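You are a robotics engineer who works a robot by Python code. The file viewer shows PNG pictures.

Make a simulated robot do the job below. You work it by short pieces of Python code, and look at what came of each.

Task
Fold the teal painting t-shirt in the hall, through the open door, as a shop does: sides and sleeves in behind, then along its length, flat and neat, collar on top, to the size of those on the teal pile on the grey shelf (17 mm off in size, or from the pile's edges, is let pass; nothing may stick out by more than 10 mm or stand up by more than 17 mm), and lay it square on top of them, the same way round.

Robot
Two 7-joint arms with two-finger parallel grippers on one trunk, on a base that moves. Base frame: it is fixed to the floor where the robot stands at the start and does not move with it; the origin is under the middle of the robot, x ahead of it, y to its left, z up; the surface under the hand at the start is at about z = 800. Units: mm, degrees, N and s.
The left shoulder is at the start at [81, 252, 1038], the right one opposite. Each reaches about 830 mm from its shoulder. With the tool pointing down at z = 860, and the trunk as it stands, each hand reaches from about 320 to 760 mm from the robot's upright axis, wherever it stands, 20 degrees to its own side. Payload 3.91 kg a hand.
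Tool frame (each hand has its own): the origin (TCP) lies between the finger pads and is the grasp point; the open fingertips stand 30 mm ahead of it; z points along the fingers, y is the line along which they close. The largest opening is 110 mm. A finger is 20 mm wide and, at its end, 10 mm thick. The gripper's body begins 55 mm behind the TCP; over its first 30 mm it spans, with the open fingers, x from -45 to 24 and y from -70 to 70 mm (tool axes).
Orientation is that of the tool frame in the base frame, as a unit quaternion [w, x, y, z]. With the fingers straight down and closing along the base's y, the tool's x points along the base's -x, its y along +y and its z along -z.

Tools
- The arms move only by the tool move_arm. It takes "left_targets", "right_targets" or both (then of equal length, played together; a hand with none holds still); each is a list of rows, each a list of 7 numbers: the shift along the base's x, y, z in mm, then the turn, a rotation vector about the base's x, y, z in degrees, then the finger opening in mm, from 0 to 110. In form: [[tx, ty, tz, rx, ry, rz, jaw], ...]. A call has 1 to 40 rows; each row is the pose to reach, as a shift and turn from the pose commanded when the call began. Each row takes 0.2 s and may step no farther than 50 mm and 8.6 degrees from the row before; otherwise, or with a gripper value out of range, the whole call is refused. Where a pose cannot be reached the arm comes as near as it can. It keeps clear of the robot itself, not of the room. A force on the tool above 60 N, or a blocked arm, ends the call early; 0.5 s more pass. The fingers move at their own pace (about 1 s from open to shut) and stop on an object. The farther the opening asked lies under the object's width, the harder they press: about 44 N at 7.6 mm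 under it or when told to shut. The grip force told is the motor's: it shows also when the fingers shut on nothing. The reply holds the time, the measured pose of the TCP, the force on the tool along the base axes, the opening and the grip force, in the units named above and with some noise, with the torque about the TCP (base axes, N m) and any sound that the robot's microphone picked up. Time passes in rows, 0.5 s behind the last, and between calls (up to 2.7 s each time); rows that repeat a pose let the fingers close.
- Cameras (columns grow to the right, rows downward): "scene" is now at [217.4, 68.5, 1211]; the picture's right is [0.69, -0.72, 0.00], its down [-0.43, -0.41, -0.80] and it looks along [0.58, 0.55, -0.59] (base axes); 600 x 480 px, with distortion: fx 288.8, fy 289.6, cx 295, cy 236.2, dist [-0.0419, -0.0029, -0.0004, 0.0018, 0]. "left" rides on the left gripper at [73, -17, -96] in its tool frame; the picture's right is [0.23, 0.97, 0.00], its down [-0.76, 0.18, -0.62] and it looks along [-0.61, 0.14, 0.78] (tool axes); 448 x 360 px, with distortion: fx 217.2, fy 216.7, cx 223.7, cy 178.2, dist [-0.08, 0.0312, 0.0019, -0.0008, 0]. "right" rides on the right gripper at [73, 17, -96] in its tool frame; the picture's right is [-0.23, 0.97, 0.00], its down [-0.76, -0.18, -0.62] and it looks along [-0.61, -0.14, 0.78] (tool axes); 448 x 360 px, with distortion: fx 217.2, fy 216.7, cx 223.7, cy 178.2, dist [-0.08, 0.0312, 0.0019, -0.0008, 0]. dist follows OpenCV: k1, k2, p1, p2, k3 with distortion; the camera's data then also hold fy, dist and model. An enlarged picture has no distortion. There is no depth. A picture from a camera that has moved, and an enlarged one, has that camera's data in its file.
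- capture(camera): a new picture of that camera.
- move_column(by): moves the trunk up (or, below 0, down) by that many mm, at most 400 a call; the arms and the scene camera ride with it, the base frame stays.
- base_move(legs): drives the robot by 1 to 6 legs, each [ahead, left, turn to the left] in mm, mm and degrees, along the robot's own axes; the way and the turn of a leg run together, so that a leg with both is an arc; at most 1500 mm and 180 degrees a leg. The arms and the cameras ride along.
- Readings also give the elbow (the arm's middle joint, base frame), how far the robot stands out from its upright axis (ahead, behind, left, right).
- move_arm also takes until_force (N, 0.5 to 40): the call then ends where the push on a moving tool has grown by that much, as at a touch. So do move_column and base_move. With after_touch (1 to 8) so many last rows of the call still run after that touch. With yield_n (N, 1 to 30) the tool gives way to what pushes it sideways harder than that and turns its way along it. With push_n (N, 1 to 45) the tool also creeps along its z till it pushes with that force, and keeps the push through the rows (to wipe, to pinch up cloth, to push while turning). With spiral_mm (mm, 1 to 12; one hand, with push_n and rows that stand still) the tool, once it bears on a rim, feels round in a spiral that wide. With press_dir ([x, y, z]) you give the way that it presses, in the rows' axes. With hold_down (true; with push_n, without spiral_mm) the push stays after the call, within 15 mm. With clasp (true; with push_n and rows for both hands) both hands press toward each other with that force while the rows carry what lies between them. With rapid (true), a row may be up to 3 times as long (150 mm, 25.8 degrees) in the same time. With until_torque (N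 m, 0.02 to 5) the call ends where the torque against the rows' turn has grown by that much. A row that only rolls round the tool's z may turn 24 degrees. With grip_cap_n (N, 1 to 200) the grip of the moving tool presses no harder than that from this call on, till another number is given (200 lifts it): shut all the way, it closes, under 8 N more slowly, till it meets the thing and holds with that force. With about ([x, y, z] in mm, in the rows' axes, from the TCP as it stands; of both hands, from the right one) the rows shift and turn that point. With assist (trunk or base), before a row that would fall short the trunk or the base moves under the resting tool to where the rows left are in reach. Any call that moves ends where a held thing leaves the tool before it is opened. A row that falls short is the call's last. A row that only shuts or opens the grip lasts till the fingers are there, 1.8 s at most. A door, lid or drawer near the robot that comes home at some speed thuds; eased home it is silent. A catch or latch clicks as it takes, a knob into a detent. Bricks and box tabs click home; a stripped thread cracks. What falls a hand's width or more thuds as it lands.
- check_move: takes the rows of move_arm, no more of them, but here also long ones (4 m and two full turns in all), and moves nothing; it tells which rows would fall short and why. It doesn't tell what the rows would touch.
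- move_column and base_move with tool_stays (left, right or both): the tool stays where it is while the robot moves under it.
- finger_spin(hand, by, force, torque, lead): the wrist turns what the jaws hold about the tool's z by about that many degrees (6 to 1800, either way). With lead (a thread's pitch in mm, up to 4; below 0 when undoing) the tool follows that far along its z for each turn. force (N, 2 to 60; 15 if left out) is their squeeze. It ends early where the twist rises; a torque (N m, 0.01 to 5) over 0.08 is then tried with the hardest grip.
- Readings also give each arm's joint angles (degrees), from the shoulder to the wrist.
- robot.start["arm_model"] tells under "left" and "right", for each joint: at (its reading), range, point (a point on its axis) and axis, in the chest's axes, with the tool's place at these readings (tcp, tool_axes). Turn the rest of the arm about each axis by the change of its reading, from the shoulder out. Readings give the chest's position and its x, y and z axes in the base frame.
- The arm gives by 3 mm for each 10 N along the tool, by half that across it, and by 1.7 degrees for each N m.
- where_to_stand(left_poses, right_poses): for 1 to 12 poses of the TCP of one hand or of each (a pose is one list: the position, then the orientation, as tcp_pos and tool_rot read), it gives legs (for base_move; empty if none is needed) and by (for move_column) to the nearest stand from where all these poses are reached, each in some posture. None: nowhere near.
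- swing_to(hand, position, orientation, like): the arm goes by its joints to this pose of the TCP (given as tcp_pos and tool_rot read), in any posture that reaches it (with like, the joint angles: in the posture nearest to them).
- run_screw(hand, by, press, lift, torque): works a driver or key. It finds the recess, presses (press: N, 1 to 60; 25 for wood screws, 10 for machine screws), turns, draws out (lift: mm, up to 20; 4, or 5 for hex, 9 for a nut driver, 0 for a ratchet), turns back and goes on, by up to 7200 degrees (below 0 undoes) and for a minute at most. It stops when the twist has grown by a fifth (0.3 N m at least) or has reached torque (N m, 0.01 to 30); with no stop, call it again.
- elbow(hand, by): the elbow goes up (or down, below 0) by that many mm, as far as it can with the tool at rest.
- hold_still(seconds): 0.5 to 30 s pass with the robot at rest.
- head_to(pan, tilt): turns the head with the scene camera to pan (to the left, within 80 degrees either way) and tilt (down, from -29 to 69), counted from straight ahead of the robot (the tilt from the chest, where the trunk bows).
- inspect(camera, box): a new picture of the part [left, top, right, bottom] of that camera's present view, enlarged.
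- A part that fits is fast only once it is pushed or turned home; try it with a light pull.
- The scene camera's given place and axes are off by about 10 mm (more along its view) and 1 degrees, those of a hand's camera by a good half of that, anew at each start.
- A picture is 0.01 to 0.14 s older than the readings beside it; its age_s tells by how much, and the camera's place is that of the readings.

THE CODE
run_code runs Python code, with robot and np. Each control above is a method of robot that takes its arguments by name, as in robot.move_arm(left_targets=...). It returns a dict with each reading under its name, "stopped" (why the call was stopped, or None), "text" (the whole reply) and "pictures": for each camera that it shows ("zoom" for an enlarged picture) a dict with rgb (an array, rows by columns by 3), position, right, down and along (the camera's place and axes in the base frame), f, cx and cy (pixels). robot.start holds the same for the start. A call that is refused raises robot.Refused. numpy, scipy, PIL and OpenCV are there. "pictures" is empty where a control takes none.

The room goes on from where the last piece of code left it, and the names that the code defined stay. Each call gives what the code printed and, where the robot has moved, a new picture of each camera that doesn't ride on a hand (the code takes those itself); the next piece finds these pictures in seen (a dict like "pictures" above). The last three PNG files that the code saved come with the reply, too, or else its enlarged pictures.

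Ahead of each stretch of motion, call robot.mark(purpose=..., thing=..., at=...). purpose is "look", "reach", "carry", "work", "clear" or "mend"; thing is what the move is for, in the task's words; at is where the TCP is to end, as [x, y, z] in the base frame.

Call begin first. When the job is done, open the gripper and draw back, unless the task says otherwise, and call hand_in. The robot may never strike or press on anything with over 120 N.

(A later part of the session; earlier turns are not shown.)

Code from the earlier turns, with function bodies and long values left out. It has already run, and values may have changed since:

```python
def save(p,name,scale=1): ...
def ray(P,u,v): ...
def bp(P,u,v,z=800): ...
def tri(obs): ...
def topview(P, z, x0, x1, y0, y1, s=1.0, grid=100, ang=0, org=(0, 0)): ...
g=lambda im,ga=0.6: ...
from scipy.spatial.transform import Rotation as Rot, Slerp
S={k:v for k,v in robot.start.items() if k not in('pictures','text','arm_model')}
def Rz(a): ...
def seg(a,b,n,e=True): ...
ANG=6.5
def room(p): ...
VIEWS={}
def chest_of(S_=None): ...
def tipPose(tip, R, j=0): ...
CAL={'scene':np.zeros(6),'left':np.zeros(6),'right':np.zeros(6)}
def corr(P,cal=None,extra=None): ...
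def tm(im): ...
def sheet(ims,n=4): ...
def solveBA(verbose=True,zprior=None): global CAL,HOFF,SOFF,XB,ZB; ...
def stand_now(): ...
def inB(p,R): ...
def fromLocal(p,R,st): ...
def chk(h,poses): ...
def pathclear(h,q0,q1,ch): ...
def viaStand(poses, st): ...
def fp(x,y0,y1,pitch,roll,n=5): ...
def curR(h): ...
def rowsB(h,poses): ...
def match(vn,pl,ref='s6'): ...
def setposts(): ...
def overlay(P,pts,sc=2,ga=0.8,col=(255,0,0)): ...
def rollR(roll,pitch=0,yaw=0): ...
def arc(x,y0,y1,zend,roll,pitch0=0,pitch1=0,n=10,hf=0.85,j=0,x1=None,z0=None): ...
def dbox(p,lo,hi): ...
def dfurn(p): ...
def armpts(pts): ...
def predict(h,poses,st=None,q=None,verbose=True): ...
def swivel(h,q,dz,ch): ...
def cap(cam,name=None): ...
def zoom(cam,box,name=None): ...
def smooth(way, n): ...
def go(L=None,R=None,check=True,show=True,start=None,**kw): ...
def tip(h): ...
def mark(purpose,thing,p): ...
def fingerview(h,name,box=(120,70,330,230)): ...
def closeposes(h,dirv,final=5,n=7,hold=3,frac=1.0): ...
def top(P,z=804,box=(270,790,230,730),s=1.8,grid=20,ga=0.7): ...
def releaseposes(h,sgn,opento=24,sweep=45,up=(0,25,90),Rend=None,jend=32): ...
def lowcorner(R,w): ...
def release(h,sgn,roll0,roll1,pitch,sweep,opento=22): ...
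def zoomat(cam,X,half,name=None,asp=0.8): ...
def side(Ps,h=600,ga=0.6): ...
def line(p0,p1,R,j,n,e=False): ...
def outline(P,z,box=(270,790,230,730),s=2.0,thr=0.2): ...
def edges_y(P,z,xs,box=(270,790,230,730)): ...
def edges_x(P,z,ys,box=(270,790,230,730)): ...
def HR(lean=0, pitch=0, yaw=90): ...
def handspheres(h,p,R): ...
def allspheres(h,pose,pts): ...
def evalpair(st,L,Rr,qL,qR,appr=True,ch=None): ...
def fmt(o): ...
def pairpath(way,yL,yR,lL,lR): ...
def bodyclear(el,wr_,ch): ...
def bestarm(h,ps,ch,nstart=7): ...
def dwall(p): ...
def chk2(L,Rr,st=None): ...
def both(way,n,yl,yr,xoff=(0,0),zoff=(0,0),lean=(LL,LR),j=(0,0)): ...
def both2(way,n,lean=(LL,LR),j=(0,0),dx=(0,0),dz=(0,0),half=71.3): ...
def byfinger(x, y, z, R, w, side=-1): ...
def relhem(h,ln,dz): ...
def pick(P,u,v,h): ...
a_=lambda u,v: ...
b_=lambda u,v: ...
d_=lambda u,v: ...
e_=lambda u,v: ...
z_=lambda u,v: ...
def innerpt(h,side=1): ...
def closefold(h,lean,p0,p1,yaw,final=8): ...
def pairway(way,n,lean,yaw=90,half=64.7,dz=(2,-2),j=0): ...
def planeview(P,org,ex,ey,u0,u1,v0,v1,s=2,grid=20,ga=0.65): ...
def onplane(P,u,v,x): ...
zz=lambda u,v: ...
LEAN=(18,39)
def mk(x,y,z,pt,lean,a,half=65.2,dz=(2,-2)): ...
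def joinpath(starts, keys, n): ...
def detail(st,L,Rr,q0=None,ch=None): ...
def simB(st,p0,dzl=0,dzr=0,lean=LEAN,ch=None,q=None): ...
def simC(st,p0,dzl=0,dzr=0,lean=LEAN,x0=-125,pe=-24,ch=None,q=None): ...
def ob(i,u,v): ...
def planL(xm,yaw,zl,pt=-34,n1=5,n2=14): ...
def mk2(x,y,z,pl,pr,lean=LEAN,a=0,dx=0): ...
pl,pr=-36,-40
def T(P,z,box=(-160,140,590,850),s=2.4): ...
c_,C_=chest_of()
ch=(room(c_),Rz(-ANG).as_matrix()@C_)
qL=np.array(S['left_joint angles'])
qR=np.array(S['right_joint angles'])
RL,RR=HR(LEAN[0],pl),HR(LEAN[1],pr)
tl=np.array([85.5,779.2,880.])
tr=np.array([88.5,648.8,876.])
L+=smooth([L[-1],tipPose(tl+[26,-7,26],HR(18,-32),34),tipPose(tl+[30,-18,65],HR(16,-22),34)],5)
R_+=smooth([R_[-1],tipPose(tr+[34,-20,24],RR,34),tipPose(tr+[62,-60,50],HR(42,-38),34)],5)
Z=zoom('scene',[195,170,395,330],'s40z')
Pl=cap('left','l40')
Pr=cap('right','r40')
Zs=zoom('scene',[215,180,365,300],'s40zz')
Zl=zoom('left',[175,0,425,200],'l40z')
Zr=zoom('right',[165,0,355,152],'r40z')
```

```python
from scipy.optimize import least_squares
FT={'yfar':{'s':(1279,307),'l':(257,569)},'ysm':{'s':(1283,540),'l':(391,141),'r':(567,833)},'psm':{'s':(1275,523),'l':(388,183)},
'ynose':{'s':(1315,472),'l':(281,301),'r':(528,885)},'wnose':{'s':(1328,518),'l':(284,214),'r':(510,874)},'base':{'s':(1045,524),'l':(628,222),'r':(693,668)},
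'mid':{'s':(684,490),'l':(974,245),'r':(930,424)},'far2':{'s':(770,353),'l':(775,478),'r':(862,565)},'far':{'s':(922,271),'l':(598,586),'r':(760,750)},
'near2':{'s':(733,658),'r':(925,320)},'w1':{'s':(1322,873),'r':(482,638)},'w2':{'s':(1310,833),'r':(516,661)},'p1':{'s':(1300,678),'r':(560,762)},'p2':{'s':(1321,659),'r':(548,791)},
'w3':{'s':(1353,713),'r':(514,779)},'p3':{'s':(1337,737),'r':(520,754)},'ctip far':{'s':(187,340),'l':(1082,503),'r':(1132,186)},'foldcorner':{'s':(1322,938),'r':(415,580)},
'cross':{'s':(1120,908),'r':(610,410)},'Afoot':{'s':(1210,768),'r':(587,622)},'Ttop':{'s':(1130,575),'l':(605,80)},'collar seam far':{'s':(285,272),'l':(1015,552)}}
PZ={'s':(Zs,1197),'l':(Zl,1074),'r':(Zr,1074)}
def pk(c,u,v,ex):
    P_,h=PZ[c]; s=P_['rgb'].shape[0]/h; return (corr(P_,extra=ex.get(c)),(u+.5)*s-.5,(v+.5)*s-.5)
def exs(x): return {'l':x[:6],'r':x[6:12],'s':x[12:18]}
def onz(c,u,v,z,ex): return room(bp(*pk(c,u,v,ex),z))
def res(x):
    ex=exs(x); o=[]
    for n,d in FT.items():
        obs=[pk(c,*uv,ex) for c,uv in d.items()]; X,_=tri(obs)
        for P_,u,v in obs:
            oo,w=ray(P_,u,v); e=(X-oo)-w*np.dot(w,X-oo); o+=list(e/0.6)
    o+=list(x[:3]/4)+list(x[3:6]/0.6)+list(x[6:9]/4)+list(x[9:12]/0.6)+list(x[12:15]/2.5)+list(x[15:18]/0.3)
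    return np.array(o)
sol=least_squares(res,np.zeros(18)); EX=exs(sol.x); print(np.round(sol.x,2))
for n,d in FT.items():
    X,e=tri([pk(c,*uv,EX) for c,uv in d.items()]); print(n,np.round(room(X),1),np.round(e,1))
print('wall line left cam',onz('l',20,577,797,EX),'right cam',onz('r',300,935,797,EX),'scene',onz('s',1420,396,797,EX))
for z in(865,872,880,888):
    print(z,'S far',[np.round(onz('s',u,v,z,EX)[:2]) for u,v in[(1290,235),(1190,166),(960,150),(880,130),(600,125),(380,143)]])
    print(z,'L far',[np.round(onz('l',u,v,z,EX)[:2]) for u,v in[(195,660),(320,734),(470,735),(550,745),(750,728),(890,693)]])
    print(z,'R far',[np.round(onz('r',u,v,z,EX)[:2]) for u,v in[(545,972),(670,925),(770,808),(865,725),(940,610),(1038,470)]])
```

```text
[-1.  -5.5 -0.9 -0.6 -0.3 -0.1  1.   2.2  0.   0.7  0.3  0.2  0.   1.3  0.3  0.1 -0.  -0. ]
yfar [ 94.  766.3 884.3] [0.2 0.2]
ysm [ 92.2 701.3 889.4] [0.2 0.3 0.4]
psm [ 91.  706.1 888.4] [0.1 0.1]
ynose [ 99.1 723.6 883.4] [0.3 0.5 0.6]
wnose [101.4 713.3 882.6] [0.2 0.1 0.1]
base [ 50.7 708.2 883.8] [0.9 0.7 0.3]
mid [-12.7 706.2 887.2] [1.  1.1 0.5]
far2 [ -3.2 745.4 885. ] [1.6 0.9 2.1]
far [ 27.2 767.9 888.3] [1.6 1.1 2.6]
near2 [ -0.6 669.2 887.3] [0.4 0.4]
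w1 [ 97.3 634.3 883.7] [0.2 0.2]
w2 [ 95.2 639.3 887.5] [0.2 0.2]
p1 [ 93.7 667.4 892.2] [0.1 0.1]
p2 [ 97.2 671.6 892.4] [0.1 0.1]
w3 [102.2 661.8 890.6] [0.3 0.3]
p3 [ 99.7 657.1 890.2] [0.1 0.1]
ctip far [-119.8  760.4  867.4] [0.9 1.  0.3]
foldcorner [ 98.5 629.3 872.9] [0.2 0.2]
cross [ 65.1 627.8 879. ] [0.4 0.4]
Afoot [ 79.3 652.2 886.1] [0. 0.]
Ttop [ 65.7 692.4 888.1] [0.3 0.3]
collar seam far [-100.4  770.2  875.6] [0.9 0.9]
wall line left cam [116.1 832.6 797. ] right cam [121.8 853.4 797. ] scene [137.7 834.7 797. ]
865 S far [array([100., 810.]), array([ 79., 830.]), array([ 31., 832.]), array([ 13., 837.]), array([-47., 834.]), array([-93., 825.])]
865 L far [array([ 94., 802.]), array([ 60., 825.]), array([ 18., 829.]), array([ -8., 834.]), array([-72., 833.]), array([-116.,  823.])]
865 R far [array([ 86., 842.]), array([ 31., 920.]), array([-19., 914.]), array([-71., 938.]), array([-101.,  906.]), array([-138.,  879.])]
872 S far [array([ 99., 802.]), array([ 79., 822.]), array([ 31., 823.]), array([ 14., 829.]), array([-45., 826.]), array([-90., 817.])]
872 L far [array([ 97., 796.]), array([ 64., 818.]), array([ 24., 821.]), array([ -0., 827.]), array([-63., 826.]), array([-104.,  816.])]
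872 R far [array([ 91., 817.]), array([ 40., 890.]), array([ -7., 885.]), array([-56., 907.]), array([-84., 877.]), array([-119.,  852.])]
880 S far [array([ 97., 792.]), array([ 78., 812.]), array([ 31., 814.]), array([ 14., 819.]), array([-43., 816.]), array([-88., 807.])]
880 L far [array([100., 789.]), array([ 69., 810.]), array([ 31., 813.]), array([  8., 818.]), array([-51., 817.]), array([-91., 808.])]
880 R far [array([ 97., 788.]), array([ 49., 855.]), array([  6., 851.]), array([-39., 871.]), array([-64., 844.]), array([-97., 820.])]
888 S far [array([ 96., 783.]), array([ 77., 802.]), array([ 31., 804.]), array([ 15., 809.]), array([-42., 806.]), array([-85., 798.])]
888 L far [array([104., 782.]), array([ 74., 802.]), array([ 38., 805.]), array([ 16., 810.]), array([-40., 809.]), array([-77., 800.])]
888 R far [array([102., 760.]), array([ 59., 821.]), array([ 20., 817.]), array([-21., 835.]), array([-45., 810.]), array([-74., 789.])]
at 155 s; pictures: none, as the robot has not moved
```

```python
def T2(c,z,box,s=4,ga=0.55,grid=10):
    P_=PZ[c][0]; Q=dict(corr(P_,extra=EX[c])); Q['rgb']=g(P_['rgb'],ga); return np.array(topview(Q,z,*box,s,grid,ANG))
def curve_tri(c1,pts1,c2,pts2):
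    # for points on an edge in view 1, find where their ray meets the same edge's cone in view 2
    out=[]; pts2=np.array(pts2,float); tt=np.linspace(0,len(pts2)-1,400); d2=np.c_[np.interp(tt,range(len(pts2)),pts2[:,0]),np.interp(tt,range(len(pts2)),pts2[:,1])]
    for u,v in pts1:
        best=min(((sum(e),X) for X,e in (tri([pk(c1,u,v,EX),pk(c2,a,b,EX)]) for a,b in d2[::2])),key=lambda t:t[0]); out.append((np.round(room(best[1]),1).tolist(),round(best[0],1)))
    return out
print('pile top shirt near fold',np.round(room(tri([pk('s',1295,1048,EX),pk('r',285,477,EX)])[0]),1))
print('pile 2nd near fold',np.round(room(tri([pk('s',1325,1092,EX),pk('r',165,450,EX)])[0]),1))
print('pile top far fold',[np.round(room(x),1) if i==0 else x for i,x in enumerate(tri([pk('l',140,598,EX),pk('r',445,930,EX)]))])
print('pile 2nd far fold',[np.round(room(x),1) if i==0 else x for i,x in enumerate(tri([pk('l',108,540,EX),pk('r',375,890,EX)]))])
print('hem lower edge',curve_tri('s',[(800,972),(900,968),(1000,966),(1100,970),(1170,965)],'r',[(440,425),(470,385),(560,330),(650,245),(740,130),(830,5)]))
print('top layer near edge',curve_tri('s',[(700,858),(800,872),(900,880),(1000,888),(1100,900)],'r',[(610,405),(700,300),(800,200),(900,90),(975,5)]))
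print('far edge',curve_tri('s',[(1290,235),(1190,166),(960,150),(880,130),(750,125),(600,125),(480,130),(380,143)],'l',[(190,640),(240,692),(320,734),(470,735),(550,745),(650,738),(750,728),(830,712),(890,693),(930,650)]))
print('far edge R',curve_tri('s',[(1190,166),(960,150),(880,130),(750,125),(600,125),(480,130),(380,143)],'r',[(670,925),(720,870),(770,808),(820,772),(865,725),(890,680),(940,610),(990,545),(1038,470),(1060,400)]))
save(np.hstack([T2('s',862,(-130,120,595,665)),T2('s',878,(-130,120,595,665)),T2('r',862,(-130,120,595,665)),T2('r',878,(-130,120,595,665))]),'a_near.png',1.2)
```

```text
pile top shirt near fold [ 98.1 625.5 848.5]
pile 2nd near fold [105.  628.7 829.4]
pile top far fold [array([102.5, 798.2, 850. ]), [0.17500708215909277, 0.17500708215905295]]
pile 2nd far fold [array([104.9, 800.1, 827.9]), [1.055876969847752, 1.0558769698477477]]
hem lower edge [([14.6, 618.7, 869.1], 0.1), ([30.7, 620.0, 870.1], 0.1), ([46.8, 621.3, 870.6], 0.0), ([63.1, 624.6, 866.5], 0.0), ([75.2, 632.3, 858.0], 0.0)]
top layer near edge [([-3.3, 635.8, 874.9], 0.0), ([13.4, 633.3, 876.1], 0.0), ([29.8, 633.5, 875.5], 0.0), ([46.1, 633.6, 874.8], 0.1), ([62.3, 631.3, 876.4], 0.2)]
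far edge [([96.7, 788.1, 883.9], 0.2), ([76.6, 798.1, 891.7], 0.0), ([31.0, 812.2, 881.3], 0.1), ([18.8, 738.1, 946.0], 0.1), ([-5.4, 755.8, 931.3], 0.1), ([-45.8, 829.3, 869.2], 0.0), ([-77.7, 854.3, 845.6], 0.0), ([-116.7, 909.2, 794.4], 0.0)]
far edge R [([72.6, 786.4, 898.3], 7.9), ([31.2, 798.3, 892.6], 0.3), ([15.3, 801.9, 893.9], 0.0), ([-10.5, 801.0, 894.3], 0.1), ([-41.4, 804.5, 889.5], 0.3), ([-65.9, 803.7, 887.4], 0.2), ([-86.6, 803.1, 883.4], 0.1)]
at 155 s; pictures: a_near.png
```

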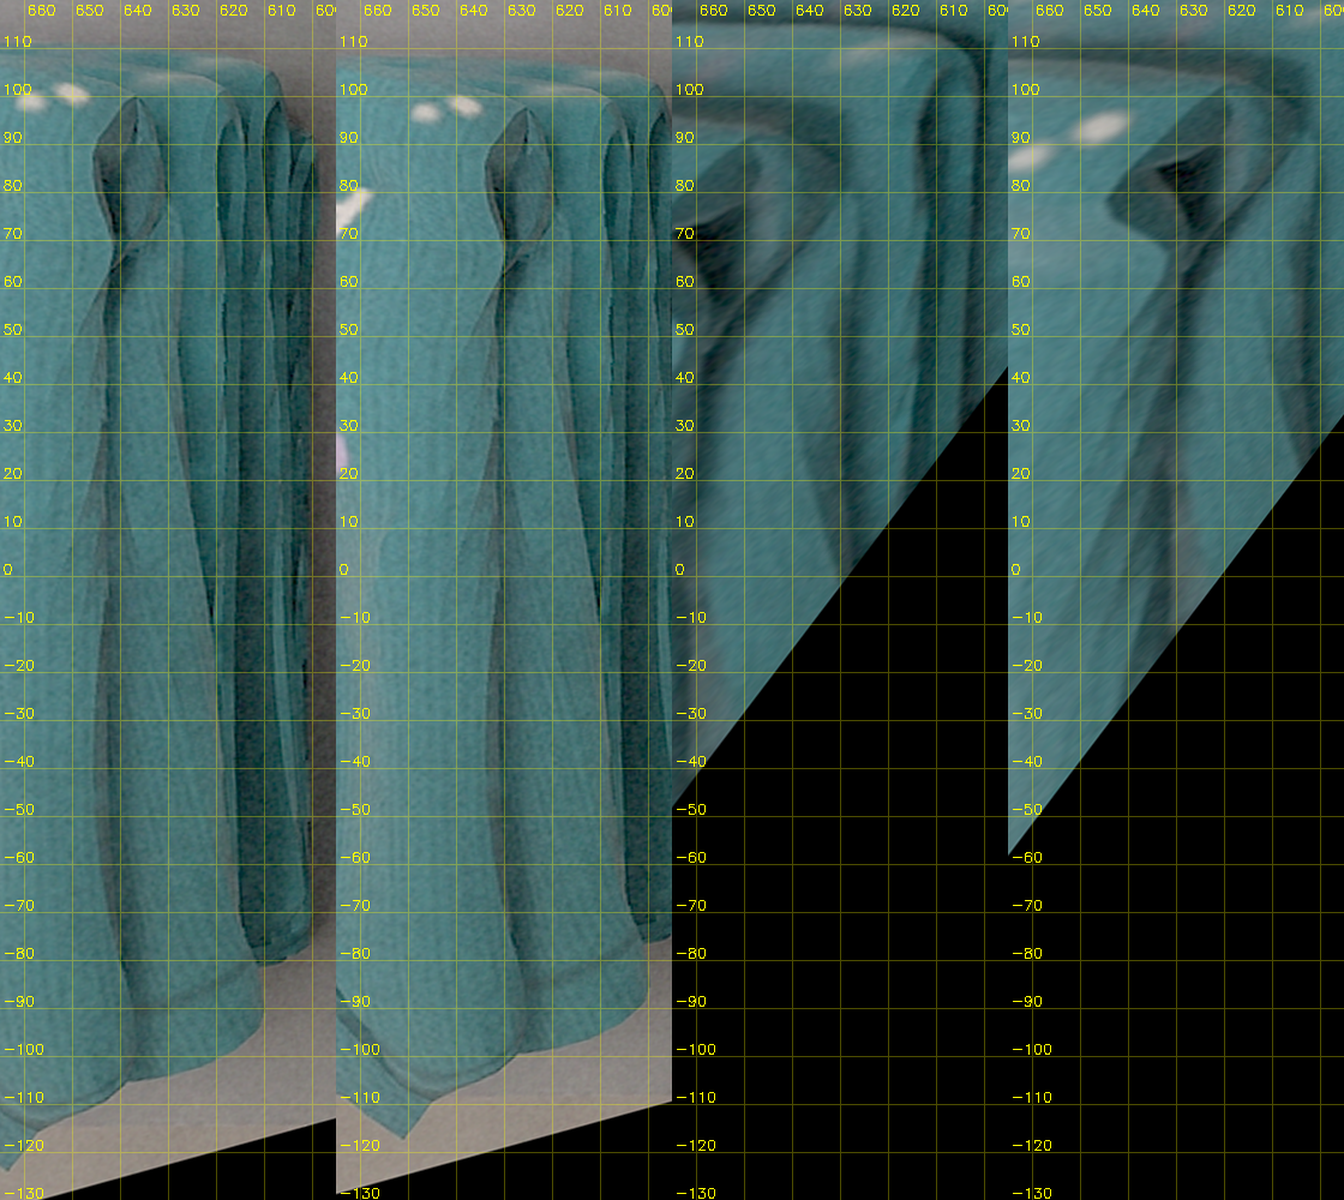

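```python
c_,C_=chest_of(); ch=(room(c_),Rz(-ANG).as_matrix()@C_)
qL=np.array(S['left_joint angles']); qR=np.array(S['right_joint angles'])
def campos(h,pose): return pose[0]+pose[1].apply([73,-17 if h=='left' else 17,-96])
def bycam(h,c,R,j): return (np.array(c,float)-R.apply([73,-17 if h=='left' else 17,-96]),R,j)
def inview(h,pose,X):
    Pz=corr(cap_cache[h]); 
    M=np.array([[0.23,0.97,0],[-0.76,0.18,-0.62],[-0.61,0.14,0.78]]) if h=='left' else np.array([[-0.23,0.97,0],[-0.76,-0.18,-0.62],[-0.61,-0.14,0.78]])
    d=pose[1].inv().apply(np.array(X,float)-campos(h,pose))@M.T
    return np.round(np.c_[224+217*d[:,0]/d[:,2],178+217*d[:,1]/d[:,2]]).astype(int).tolist()
cap_cache={'left':Pl,'right':Pr}
CORN=[[-120,612,865],[-110,812,865],[104,625,870],[104,805,870]]
cL=curR('left'); cR=curR('right')
for yaw,lean,pitch,c in[(-45,0,0,(-110,772,1130)),(-30,0,-10,(-90,765,1130)),(-20,0,-15,(-70,755,1130)),(-45,0,-15,(-60,772,1120)),(-60,0,-15,(-40,775,1120)),(0,-10,-15,(-60,750,1130))]:
    Rr_=HR(lean,pitch,yaw); e=bycam('left',c,Rr_,60); n=int(np.degrees((Rr_*cL[1].inv()).magnitude())/6.5)+2
    mid=tipPose([60,715,1000],Slerp([0,1],Rot.concatenate([cL[1],Rr_]))(0.4),45)
    L=smooth([cL,mid,e],n); o=evalpair(None,L,[cR]*n,qL,qR,False,ch)
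    print(yaw,lean,pitch,'tip',np.round(e[0]+Rr_.apply([0,0,30])),n,fmt(o),np.round(o['left']['q']),np.round(o['left']['el']),inview('left',e,CORN))
    print('    ',robot.check_move(left_targets=rowsB('left',L))['text'])
```

```text
-45 0 0 tip [ -46.  732. 1004.] 22 l err 0 jm 18 wall 14 furn 221 body 150 | r err 0 jm 11 wall 199 furn 69 body 123 | pair 51 [137.  37. -94.  86. 103. -97. -70.] [-309.  577. 1178.] [[104, 88], [262, -25], [216, 203], [323, 155]]
     every row is in reach
-30 0 -10 tip [-41. 743. 993.] 20 l err 0 jm 12 wall 22 furn 222 body 150 | r err 0 jm 11 wall 199 furn 69 body 123 | pair 52 [ 137.   30.  -97.   79.  100. -103.  -56.] [-268.  587. 1182.] [[99, 73], [277, 21], [182, 223], [299, 199]]
     every row is in reach
-20 0 -15 tip [-31. 746. 989.] 18 l err 0 jm 10 wall 15 furn 223 body 150 | r err 0 jm 11 wall 199 furn 69 body 123 | pair 53 [ 137.   25.  -99.   75.   99. -105.  -46.] [-240.  590. 1183.] [[95, 50], [283, 34], [155, 224], [279, 214]]
     every row is in reach
-45 0 -15 tip [-31. 732. 982.] 22 l err 0 jm 10 wall 19 furn 221 body 149 | r err 0 jm 11 wall 199 furn 69 body 123 | pair 53 [ 136.   26.  -99.   80.   99. -105.  -68.] [-248.  590. 1179.] [[115, 102], [271, -3], [219, 235], [344, 187]]
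     every row is in reach
-60 0 -15 tip [-23. 720. 985.] 24 l err 0 jm 9 wall 14 furn 221 body 149 | r err 0 jm 11 wall 199 furn 69 body 123 | pair 54 [ 137.   26.  -98.   82.  100. -106.  -80.] [-246.  590. 1181.] [[131, 116], [252, -36], [255, 225], [381, 146]]
     every row is in reach
0 -10 -15 tip [-22. 745. 988.] 16 l err 0 jm 3 wall -16 furn 224 body 151 | r err 0 jm 11 wall 199 furn 69 body 123 | pair 55 [ 134.   20.  -98.   62.  104. -112.  -31.] [-209.  594. 1171.] [[137, -7], [320, 60], [126, 189], [250, 225]]
     every row is in reach
at 155 s; pictures: scene
```

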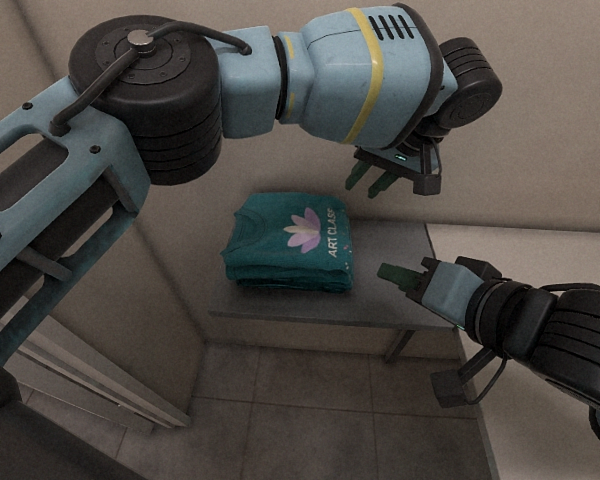

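```python
Rr_=HR(3,-16,-32); e=bycam('left',(-82,765,1125),Rr_,60); n=18
mid=tipPose([62,722,985],Slerp([0,1],Rot.concatenate([cL[1],Rr_]))(0.4),45)
L=smooth([cL,mid,e],n); o=evalpair(None,L,[cR]*n,qL,qR,False,ch); print(fmt(o),inview('left',e,CORN),np.round(e[0]+Rr_.apply([0,0,30])))
assert o['left']['wall']>18
mark('look','outline of the folded t-shirt on the teal pile',e[0])
r=go(L,None)
Pl=cap('left','l41'); save(g(Pl['rgb'],0.7),'a_left.png',2)
Zl2=zoom('left',[60,0,360,260],'l41z'); save(g(Zl2['rgb'],0.7),'a_l.png',3)
```

```text
l err 0 jm 12 wall 25 furn 221 body 150 | r err 0 jm 11 wall 199 furn 69 body 123 | pair 53 [[98, 101], [269, 45], [182, 249], [303, 219]] [-49. 747. 983.]
  left err 0.2 wall 31 furn 221 jm 12 q [ 138.   28. -101.   81.   97. -103.  -57.] elbow [-259.  587. 1186.]
t 158.6 stopped: None
  left [-126.0, 736.3, 1012.3] [-0.141, 0.223, 0.964, -0.021] F [-0.1, -0.1, 0.1] w 58.4 g 0.1 elb [-323.8, 553.0, 1189.0] q [138.8, 28.0, -102.4, 80.7, 97.4, -102.8, -57.1]
  right [98.3, 583.9, 943.2] [-0.001, -0.58, 0.677, 0.453] F [0.8, -2.8, -2.0] w 34.3 g 0.1 elb [474.9, 373.9, 956.1] q [87.4, 37.8, -63.5, 132.7, 42.4, -66.1, 86.9]
  base [-3.9, 131.3, 81.0] out [640.0, 300.0, 460.0, 510.0] chest [5.0, 186.1, 1105.8] head [20.0, 48.1]
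  >> left joints allow a turn about the tool's z of: [110.0, -230.0]
at 159 s; pictures: scene, a_left.png, a_l.png
```

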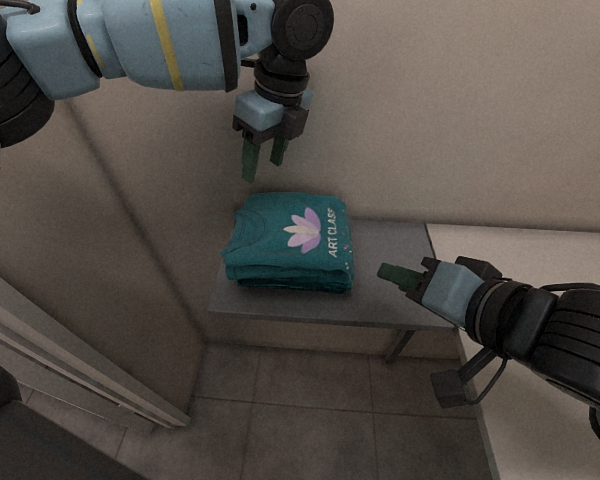

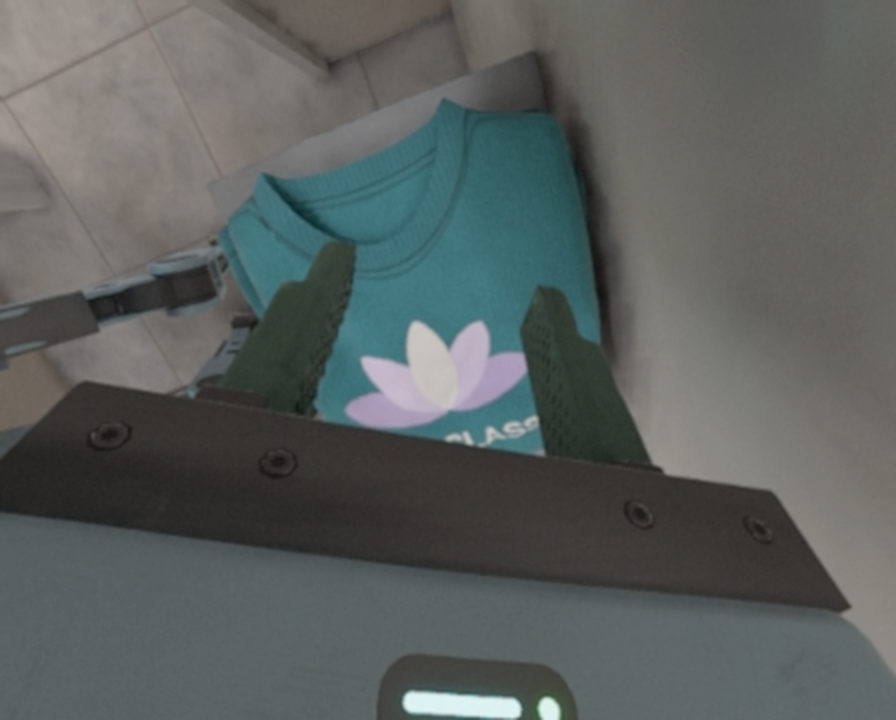

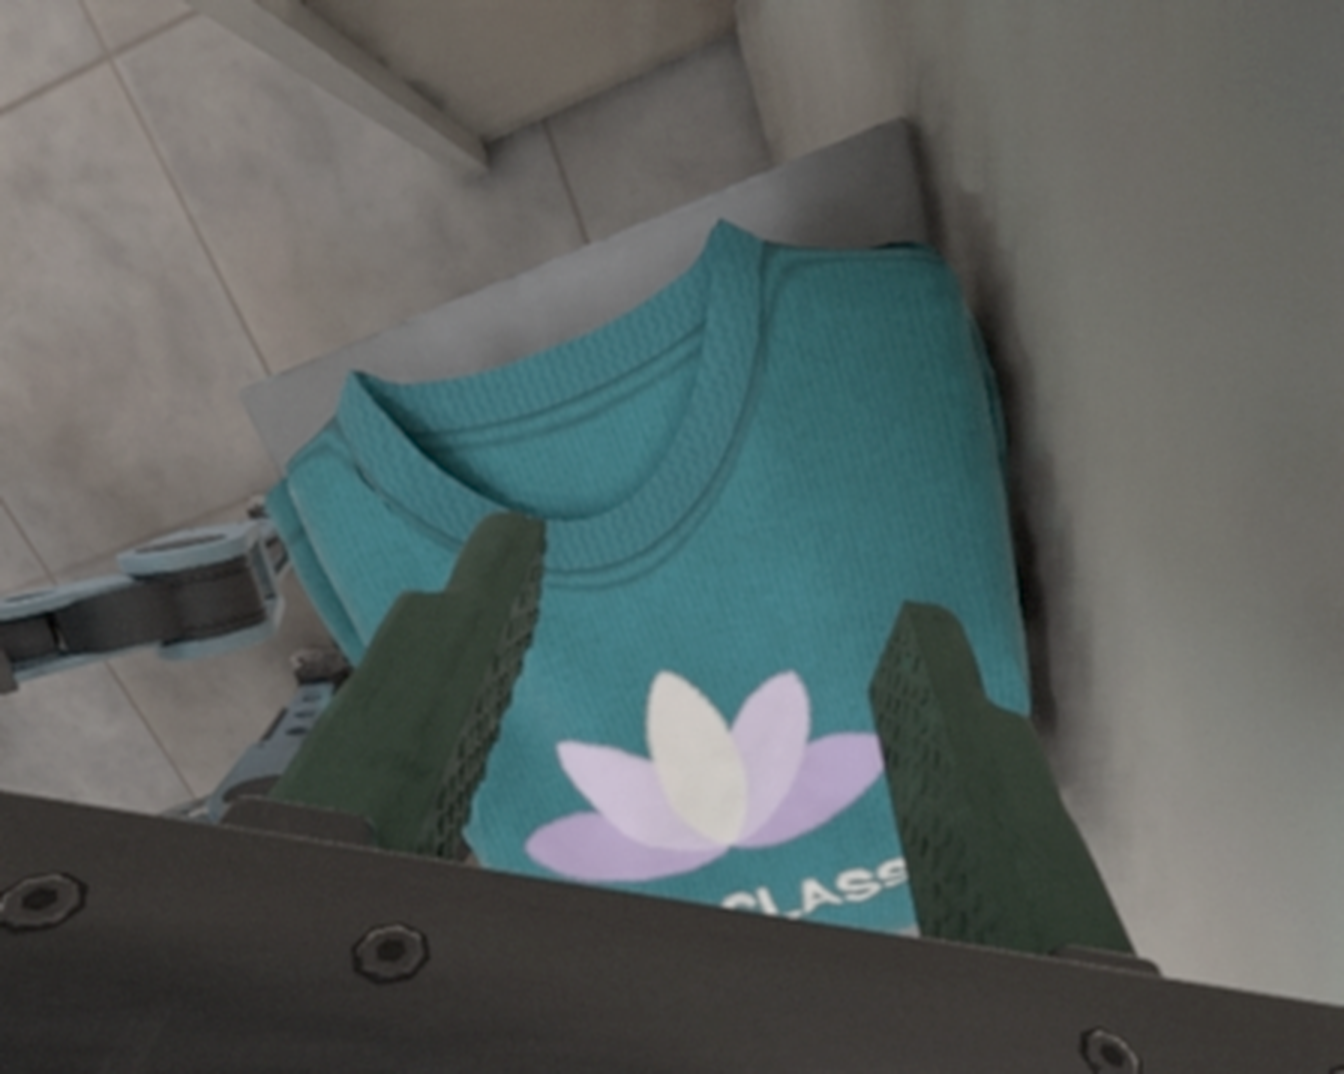

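```python
PZ['t']=(Zl2,1074)
FT['ctip far']['t']=(722,219); FT['mid']['t']=(665,670); FT['far2']['t']=(793,671); FT['near2']['t']=(557,743); FT['base']['t']=(731,846)
FT['ctip near']={'s':(45,733),'t':(354,370)}; FT['near']={'s':(880,728),'t':(526,845)}; FT['seam near']={'s':(82,760),'t':(335,418)}; FT['slit']={'s':(245,680),'t':(372,482)}
FT['collar seam far']['t']=(765,243)
Pz=cap('scene'); PZ['S']=(VIEWS['s40z'],718)
FT['shelf corner']={'S':(60,635),'t':(242,388)}
def exs(x): return {'l':x[:6],'r':x[6:12],'s':x[12:18],'S':x[12:18],'t':x[18:24]}
def res(x):
    ex=exs(x); o=[]
    for n,d in FT.items():
        obs=[pk(c,*uv,ex) for c,uv in d.items()]; X,_=tri(obs); wgt=1.5 if n in('far','far2','near2','near','collar seam far') else 0.6
        for P_,u,v in obs:
            oo,w=ray(P_,u,v); e=(X-oo)-w*np.dot(w,X-oo); o+=list(e/wgt)
    o+=list(x[:3]/4)+list(x[3:6]/0.6)+list(x[6:9]/4)+list(x[9:12]/0.6)+list(x[12:15]/2.5)+list(x[15:18]/0.3)+list(x[18:21]/4)+list(x[21:24]/0.6)
    return np.array(o)
sol=least_squares(res,np.zeros(24)); EX=exs(sol.x); print(np.round(sol.x,2))
for n,d in FT.items():
    X,e=tri([pk(c,*uv,EX) for c,uv in d.items()]); print(n,np.round(room(X),1),np.round(e,1))
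print('cam',np.round(room(corr(Zl2,extra=EX['t'])['position'])),'shelf far corner',onz('t',905,118,799,EX))
for z in(855,865,880):
    print(z,'far top',[np.round(onz('t',u,v,z,EX)[:2]) for u,v in[(935,252),(965,300),(985,400),(1005,490),(1020,600),(1030,700)]],'far hem',[np.round(onz('t',u,v,z,EX)[:2]) for u,v in[(975,325),(992,370),(1003,420),(1004,460)]])
    print(z,'near top',[np.round(onz('t',u,v,z,EX)[:2]) for u,v in[(288,470),(300,520),(330,580),(365,645)]],'near hem',[np.round(onz('t',u,v,z,EX)[:2]) for u,v in[(268,500),(285,545),(310,600),(352,667)]])
print('near hem T vs S',curve_tri('t',[(268,502),(285,545),(310,600),(352,667)],'s',[(108,900),(120,960),(150,995),(220,992),(300,982),(450,980),(700,975),(1000,965)]))
print('near top T vs S',curve_tri('t',[(290,480),(300,520),(330,580),(365,645)],'s',[(95,820),(120,858),(190,863),(300,852),(400,845),(550,848),(700,858),(900,880)]))
print('far top T vs S',curve_tri('t',[(950,270),(965,300),(985,400),(1005,490),(1020,600),(1030,700)],'s',[(1290,235),(1190,166),(960,150),(880,130),(750,125),(600,125),(480,130),(380,143),(350,165)]))
save(np.hstack([T2('t',862,(-140,80,590,840),3.6),T2('t',880,(-140,80,590,840),3.6)]),'a_t.png')
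```

```text
[-1.5 -2.6 -1.7 -0.5 -0.3  0.2  0.4  1.9  0.1  0.4  0.4 -0.1 -1.3  1.2  0.7  0.1  0.  -0.1  4.5 -2.6 -0.2 -0.1 -0.2  0.6]
yfar [ 93.1 769.4 882.9] [0.1 0.1]
ysm [ 91.5 704.5 887.5] [0.2 0.2 0.2]
psm [ 90.2 709.3 886.5] [0.1 0.1]
ynose [ 98.4 727.  881.3] [0.3 0.3 0.4]
wnose [100.7 716.6 880.5] [0.2 0.2 0.3]
base [ 49.7 710.8 882.3] [0.8 1.  0.1 0.4]
mid [-14.1 709.7 885.5] [1.1 1.7 0.5 1.2]
far2 [ -3.2 746.9 884.8] [0.7 1.5 2.6 1.3]
far [ 26.1 771.1 886.7] [1.7 1.4 3. ]
near2 [ -1.8 671.3 886.3] [0.6 0.4 0.2]
w1 [ 96.4 636.7 881.9] [0.2 0.2]
w2 [ 94.3 641.7 885.7] [0.2 0.2]
p1 [ 92.9 670.2 890.4] [0.1 0.1]
p2 [ 96.5 674.5 890.6] [0. 0.]
w3 [101.5 664.5 888.7] [0.2 0.2]
p3 [ 98.9 659.7 888.4] [0.1 0.1]
ctip far [-120.8  762.6  866.6] [0.5 0.7 0.3 0.5]
foldcorner [ 97.5 631.7 871. ] [0.1 0.1]
cross [ 63.9 629.9 877.5] [0.5 0.5]
Afoot [ 78.3 654.7 884.4] [0. 0.]
Ttop [ 64.7 695.3 886.2] [0.3 0.3]
collar seam far [-106.3  773.4  872.9] [4.  1.7 4.7]
ctip near [-118.5  654.9  874.8] [1.3 1.3]
near [ 24.4 651.6 894.1] [0.6 0.6]
seam near [-108.6  646.1  879.4] [1.4 1.4]
slit [-85.3 655.1 891.8] [2.9 2.9]
shelf corner [-136.7  582.   802.2] [0.5 0.5]
cam [ -75.  763. 1124.] shelf far corner [-139.9  825.7  799. ]
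855 far top [array([-96., 815.]), array([-82., 821.]), array([-55., 821.]), array([-28., 821.]), array([  6., 819.]), array([ 40., 816.])] far hem [array([-75., 822.]), array([-62., 824.]), array([-48., 824.]), array([-37., 822.])]
855 near top [array([-102.,  613.]), array([-87., 609.]), array([-67., 610.]), array([-44., 610.])] near hem [array([-96., 603.]), array([-81., 601.]), array([-63., 600.]), array([-38., 603.])]
865 far top [array([-95., 813.]), array([-82., 818.]), array([-56., 818.]), array([-30., 819.]), array([  3., 817.]), array([ 35., 814.])] far hem [array([-75., 820.]), array([-63., 822.]), array([-49., 822.]), array([-38., 820.])]
865 near top [array([-101.,  619.]), array([-86., 615.]), array([-67., 615.]), array([-45., 616.])] near hem [array([-95., 609.]), array([-81., 607.]), array([-63., 606.]), array([-40., 609.])]
880 far top [array([-94., 811.]), array([-81., 815.]), array([-57., 815.]), array([-33., 816.]), array([ -2., 814.]), array([ 29., 811.])] far hem [array([-75., 816.]), array([-63., 818.]), array([-51., 819.]), array([-41., 817.])]
880 near top [array([-99., 627.]), array([-86., 624.]), array([-68., 624.]), array([-47., 625.])] near hem [array([-94., 618.]), array([-81., 616.]), array([-64., 615.]), array([-42., 618.])]
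near hem T vs S [([-94.0, 610.3, 868.4], 0.0), ([-81.1, 609.0, 868.5], 0.0), ([-63.9, 610.1, 871.8], 0.4), ([-40.5, 612.4, 871.6], 0.1)]
near top T vs S [([-96.5, 626.3, 879.6], 0.1), ([-85.7, 624.8, 881.8], 0.0), ([-67.8, 626.3, 884.4], 0.2), ([-47.5, 628.0, 886.0], 0.4)]
far top T vs S [([-89.3, 814.0, 876.2], 0.2), ([-81.8, 816.0, 876.3], 0.4), ([-56.7, 815.1, 881.1], 0.3), ([-33.3, 815.0, 883.2], 0.0), ([-3.6, 812.5, 886.6], 0.0), ([26.7, 809.8, 885.6], 0.0)]
at 159 s; pictures: a_t.png
```

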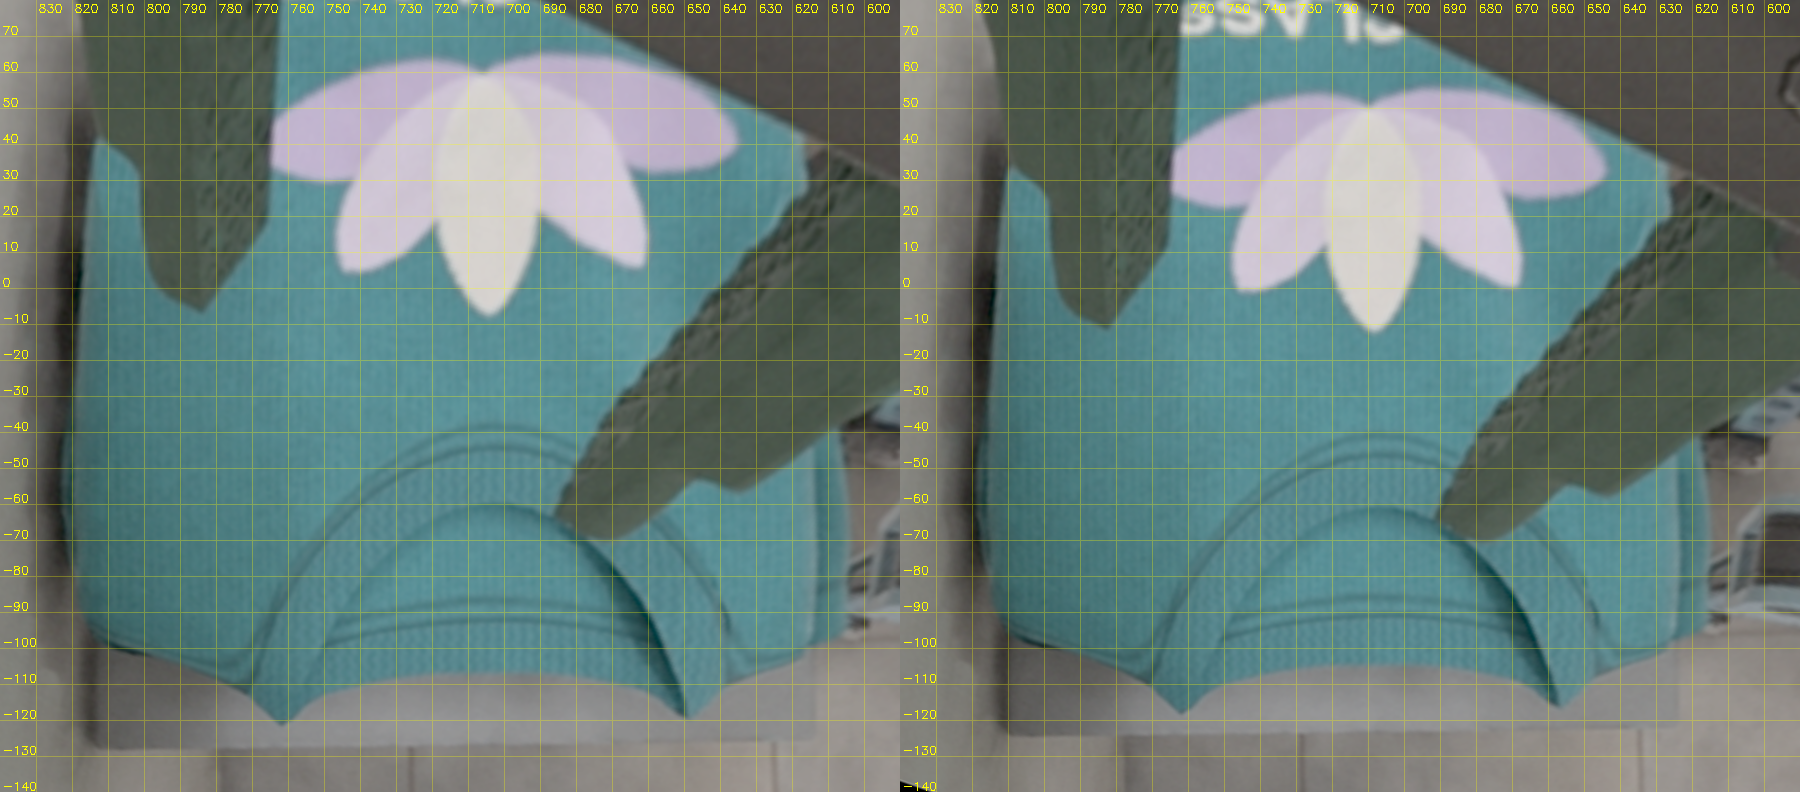

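```python
c_,C_=chest_of(); ch=(room(c_),Rz(-ANG).as_matrix()@C_)
qL=np.array(S['left_joint angles']); qR=np.array(S['right_joint angles']); cL=curR('left'); cR=curR('right')
for lean,pitch in[(0,0),(5,0),(10,0),(5,-6)]:
    Rp=HR(lean,pitch); e=tipPose([-52,590,842],Rp,50)
    A=smooth([cR,tipPose([40,570,900],HR(20,-16),45),tipPose([-45,580,858],Rp,50),e],12)+seg(e,tipPose([-52,624,870],Rp,50),4)
    o=evalpair(None,[cL]*len(A),A,qL,qR,False,ch); print(lean,pitch,fmt(o),np.round(o['right']['q']),np.round(o['right']['el']))
    print('    ',robot.check_move(right_targets=rowsB('right',A))['text'])
```

```text
0 0 l err 0 jm 12 wall 25 furn 254 body 216 | r err 0 jm 1 wall 143 furn 73 body 116 | pair -15 [111. -22. -78.  58.  75. -98.  63.] [ 206.  458. 1055.]
     right hand would fall short: row 12, 13, 14, 15, 16 (row 12: the arm would meet the robot's body; short by 12.0 mm and 0.0 degrees; no clear posture reaches the last pose from here; it does with the base 71.0 mm ahead and 71.0 to the left; it does with the tool turned by [-2.0, 15.0, 0.0] degrees about the base axes; with assist the robot looks for a place from which the rows are in reach)
5 0 l err 0 jm 12 wall 25 furn 254 body 216 | r err 0 jm 3 wall 162 furn 73 body 116 | pair -2 [110. -20. -79.  65.  70. -97.  66.] [ 217.  459. 1049.]
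     right hand would fall short: row 14, 15, 16 (row 14: the arm would meet the robot's body; short by 13.0 mm and 0.0 degrees; no clear posture reaches the last pose from here; it does with the base 71.0 mm ahead and 71.0 to the left; it does with the tool turned by [-2.0, 15.0, 1.0] degrees about the base axes; with assist the robot looks for a place from which the rows are in reach)
10 0 l err 0 jm 12 wall 25 furn 254 body 216 | r err 0 jm 5 wall 179 furn 73 body 116 | pair 8 [110. -18. -80.  71.  67. -96.  70.] [ 227.  460. 1045.]
     right hand would fall short: row 15, 16 (row 15: the arm would meet the robot's body; short by 7.0 mm and 0.0 degrees; no clear posture reaches the last pose from here; it does with the base 71.0 mm ahead and 71.0 to the left; it does with the tool turned by [-12.0, 9.0, 2.0] degrees about the base axes; with assist the robot looks for a place from which the rows are in reach)
5 -6 l err 0 jm 12 wall 25 furn 254 body 216 | r err 0 jm 7 wall 162 furn 73 body 116 | pair 1 [108. -16. -77.  70.  71. -94.  67.] [ 239.  461. 1037.]
     every row is in reach
at 159 s; pictures: scene
```

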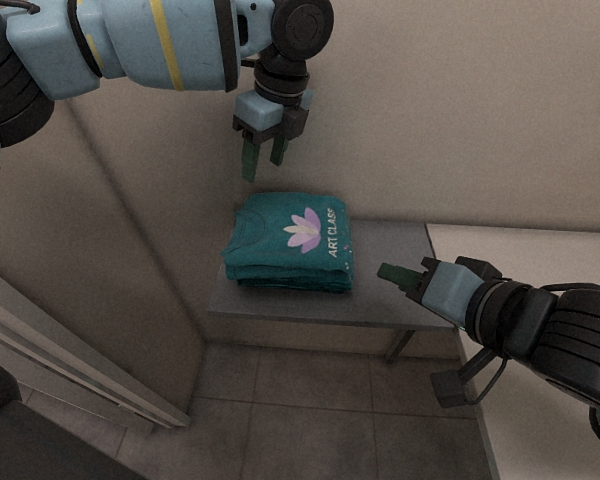

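```python
Rp=HR(6,-12); e=tipPose([-60,590,843],Rp,32)
A=smooth([cR,tipPose([40,568,895],HR(22,-22),33),tipPose([-48,578,856],Rp,32),e],11); St=seg(e,tipPose([-60,626,870],Rp,32),4)
o=evalpair(None,[cL]*(len(A)+4),A+St,qL,qR,False,ch); print(fmt(o)); t=robot.check_move(right_targets=rowsB('right',A+St))['text']; print(t)
assert 'every row' in t
mark('reach',"near edge of the t-shirt's hem half",e[0])
r=go(None,A); print(tip('right'))
Zs=zoom('scene',[205,180,365,308],'s42z'); save(g(Zs['rgb'],0.55),'a_s.png',2)
Zr=zoom('right',[100,40,350,240],'r42z'); save(g(Zr['rgb'],0.55),'a_r.png',2)
Zl2=zoom('left',[60,0,360,260],'l42z'); save(g(Zl2['rgb'],0.7),'a_l.png',2)
```

```text
l err 0 jm 12 wall 25 furn 254 body 216 | r err 0 jm 9 wall 164 furn 72 body 116 | pair 5
every row is in reach
  right err 0.0 wall 200 furn 72 jm 12 q [102. -11. -78.  82.  67. -89.  74.] elbow [ 268.  454. 1002.]
t 161.2 stopped: None
  left [-125.4, 736.1, 1012.1] [-0.141, 0.222, 0.965, -0.02] F [0.0, -0.3, 0.3] w 58.4 g 0.1 elb [-323.0, 553.0, 1189.0] q [138.8, 28.0, -102.5, 80.8, 97.3, -102.8, -56.9]
  right [-120.3, 577.0, 871.6] [0.042, 0.737, -0.666, -0.11] F [0.3, -1.0, -0.3] w 31.1 g 0.0 elb [214.2, 480.2, 1000.1] q [101.5, -11.0, -77.7, 82.3, 66.8, -89.3, 73.8]
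  base [-3.9, 131.3, 81.0] out [640.0, 300.0, 460.0, 320.0] chest [5.0, 186.0, 1106.1] head [20.0, 48.1]
  >> right joints allow a turn about the tool's z of: [110.0, -250.0]
[-60.4 590.2 842.4]
at 161 s; pictures: scene, a_s.png, a_r.png, a_l.png
```

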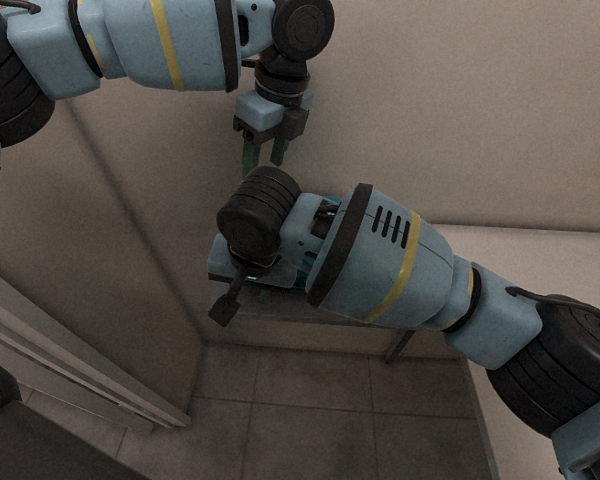

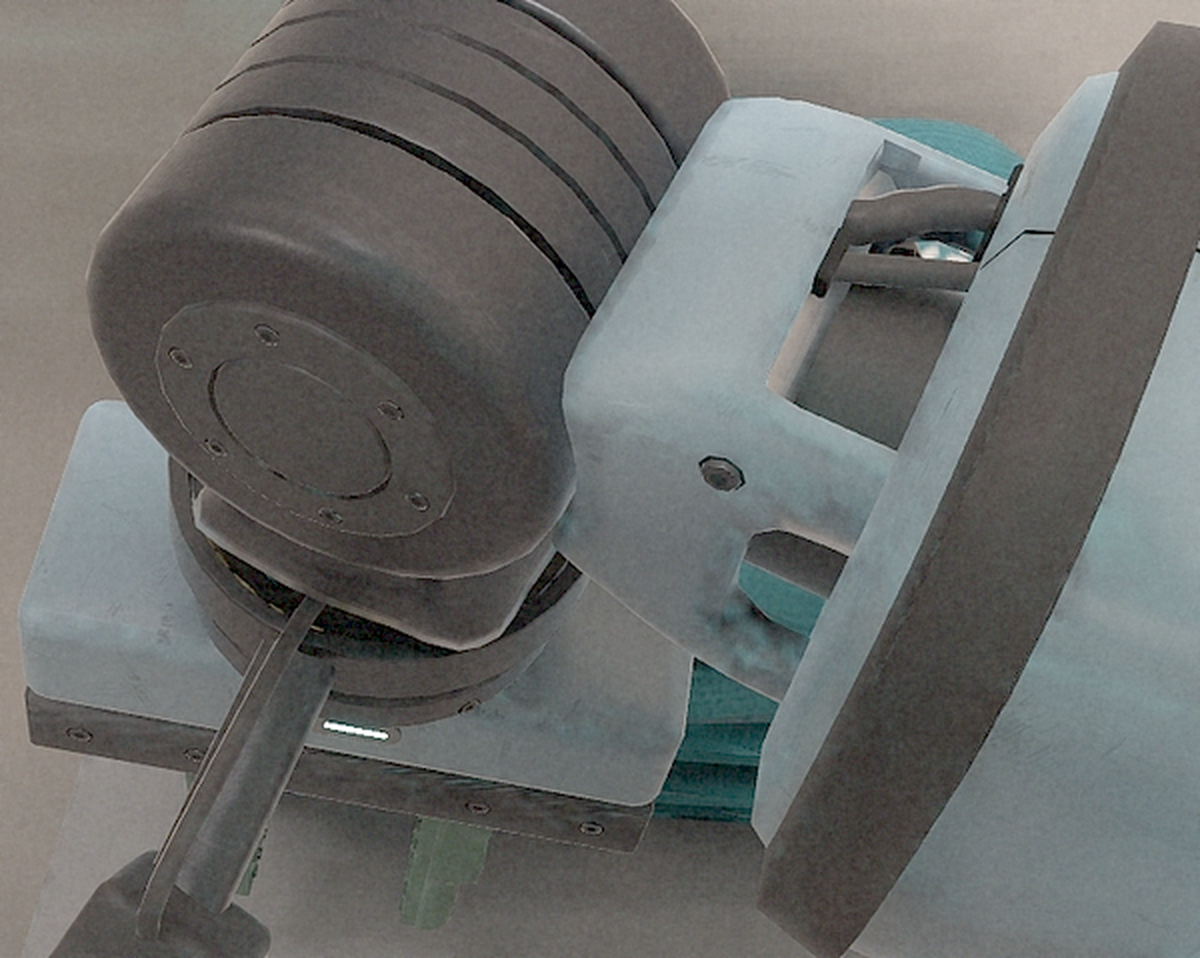

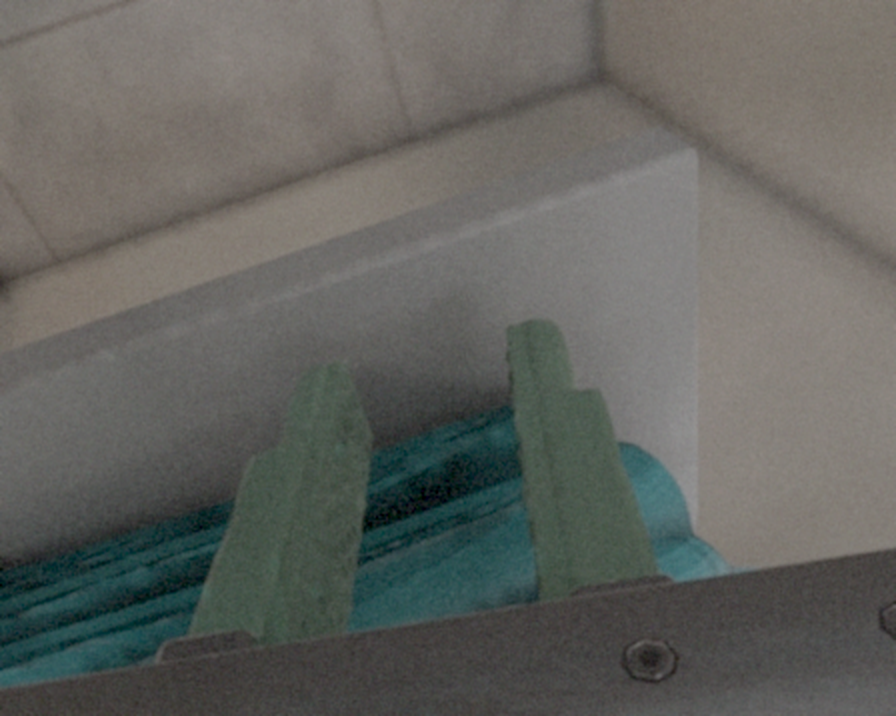

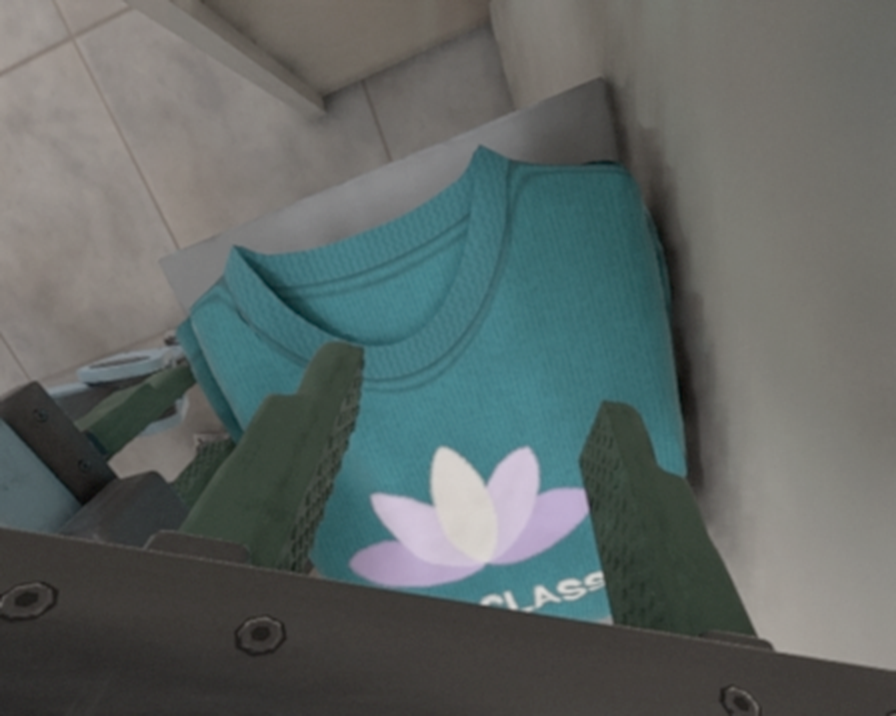

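```python
St=[tipPose([-60,y,z],Rp,32) for y,z in[(598,843),(604,845),(609,850),(614,855),(619,860),(623,864),(626,866)]]
mark('work',"near edge of the t-shirt's hem half",St[-1][0])
r=go(None,St); print(tip('right'))
Zr=zoom('right',[100,40,350,240],'r43z'); save(g(Zr['rgb'],0.55),'a_r.png',2)
Zl2=zoom('left',[60,0,360,260],'l43z'); save(g(Zl2['rgb'],0.7),'a_l.png',2)
def TT(P_,z,box=(-140,80,590,840),s=3.6,ex=None):
    Q=dict(corr(P_,extra=EX['t'] if ex is None else ex)); Q['rgb']=g(P_['rgb'],0.6); return np.array(topview(Q,z,*box,s,10,ANG))
save(np.hstack([TT(VIEWS['l42z'],870),TT(Zl2,870)]),'a_t.png')
```

```text
right err 0.1 wall 164 furn 117 jm 9 q [105. -14. -75.  73.  69. -89.  67.] elbow [ 252.  458. 1022.]
t 163.1 stopped: None
  left [-125.4, 736.0, 1012.1] [-0.141, 0.222, 0.965, -0.02] F [0.0, -0.3, 0.2] w 58.4 g 0.1 elb [-323.0, 553.0, 1189.0] q [138.8, 28.0, -102.5, 80.8, 97.3, -102.7, -56.9]
  right [-123.7, 612.0, 895.5] [0.041, 0.737, -0.665, -0.111] F [0.9, -1.3, -0.3] w 31.1 g 0.1 elb [200.0, 483.8, 1023.9] q [105.4, -13.6, -75.5, 73.2, 69.6, -88.9, 67.8]
  base [-3.9, 131.3, 81.0] out [640.0, 300.0, 460.0, 320.0] chest [5.1, 185.9, 1106.3] head [20.0, 48.1]
  >> right joints allow a turn about the tool's z of: [110.0, -240.0]
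[-59.8 625.4 866.3]
at 163 s; pictures: scene, a_r.png, a_l.png, a_t.png
```

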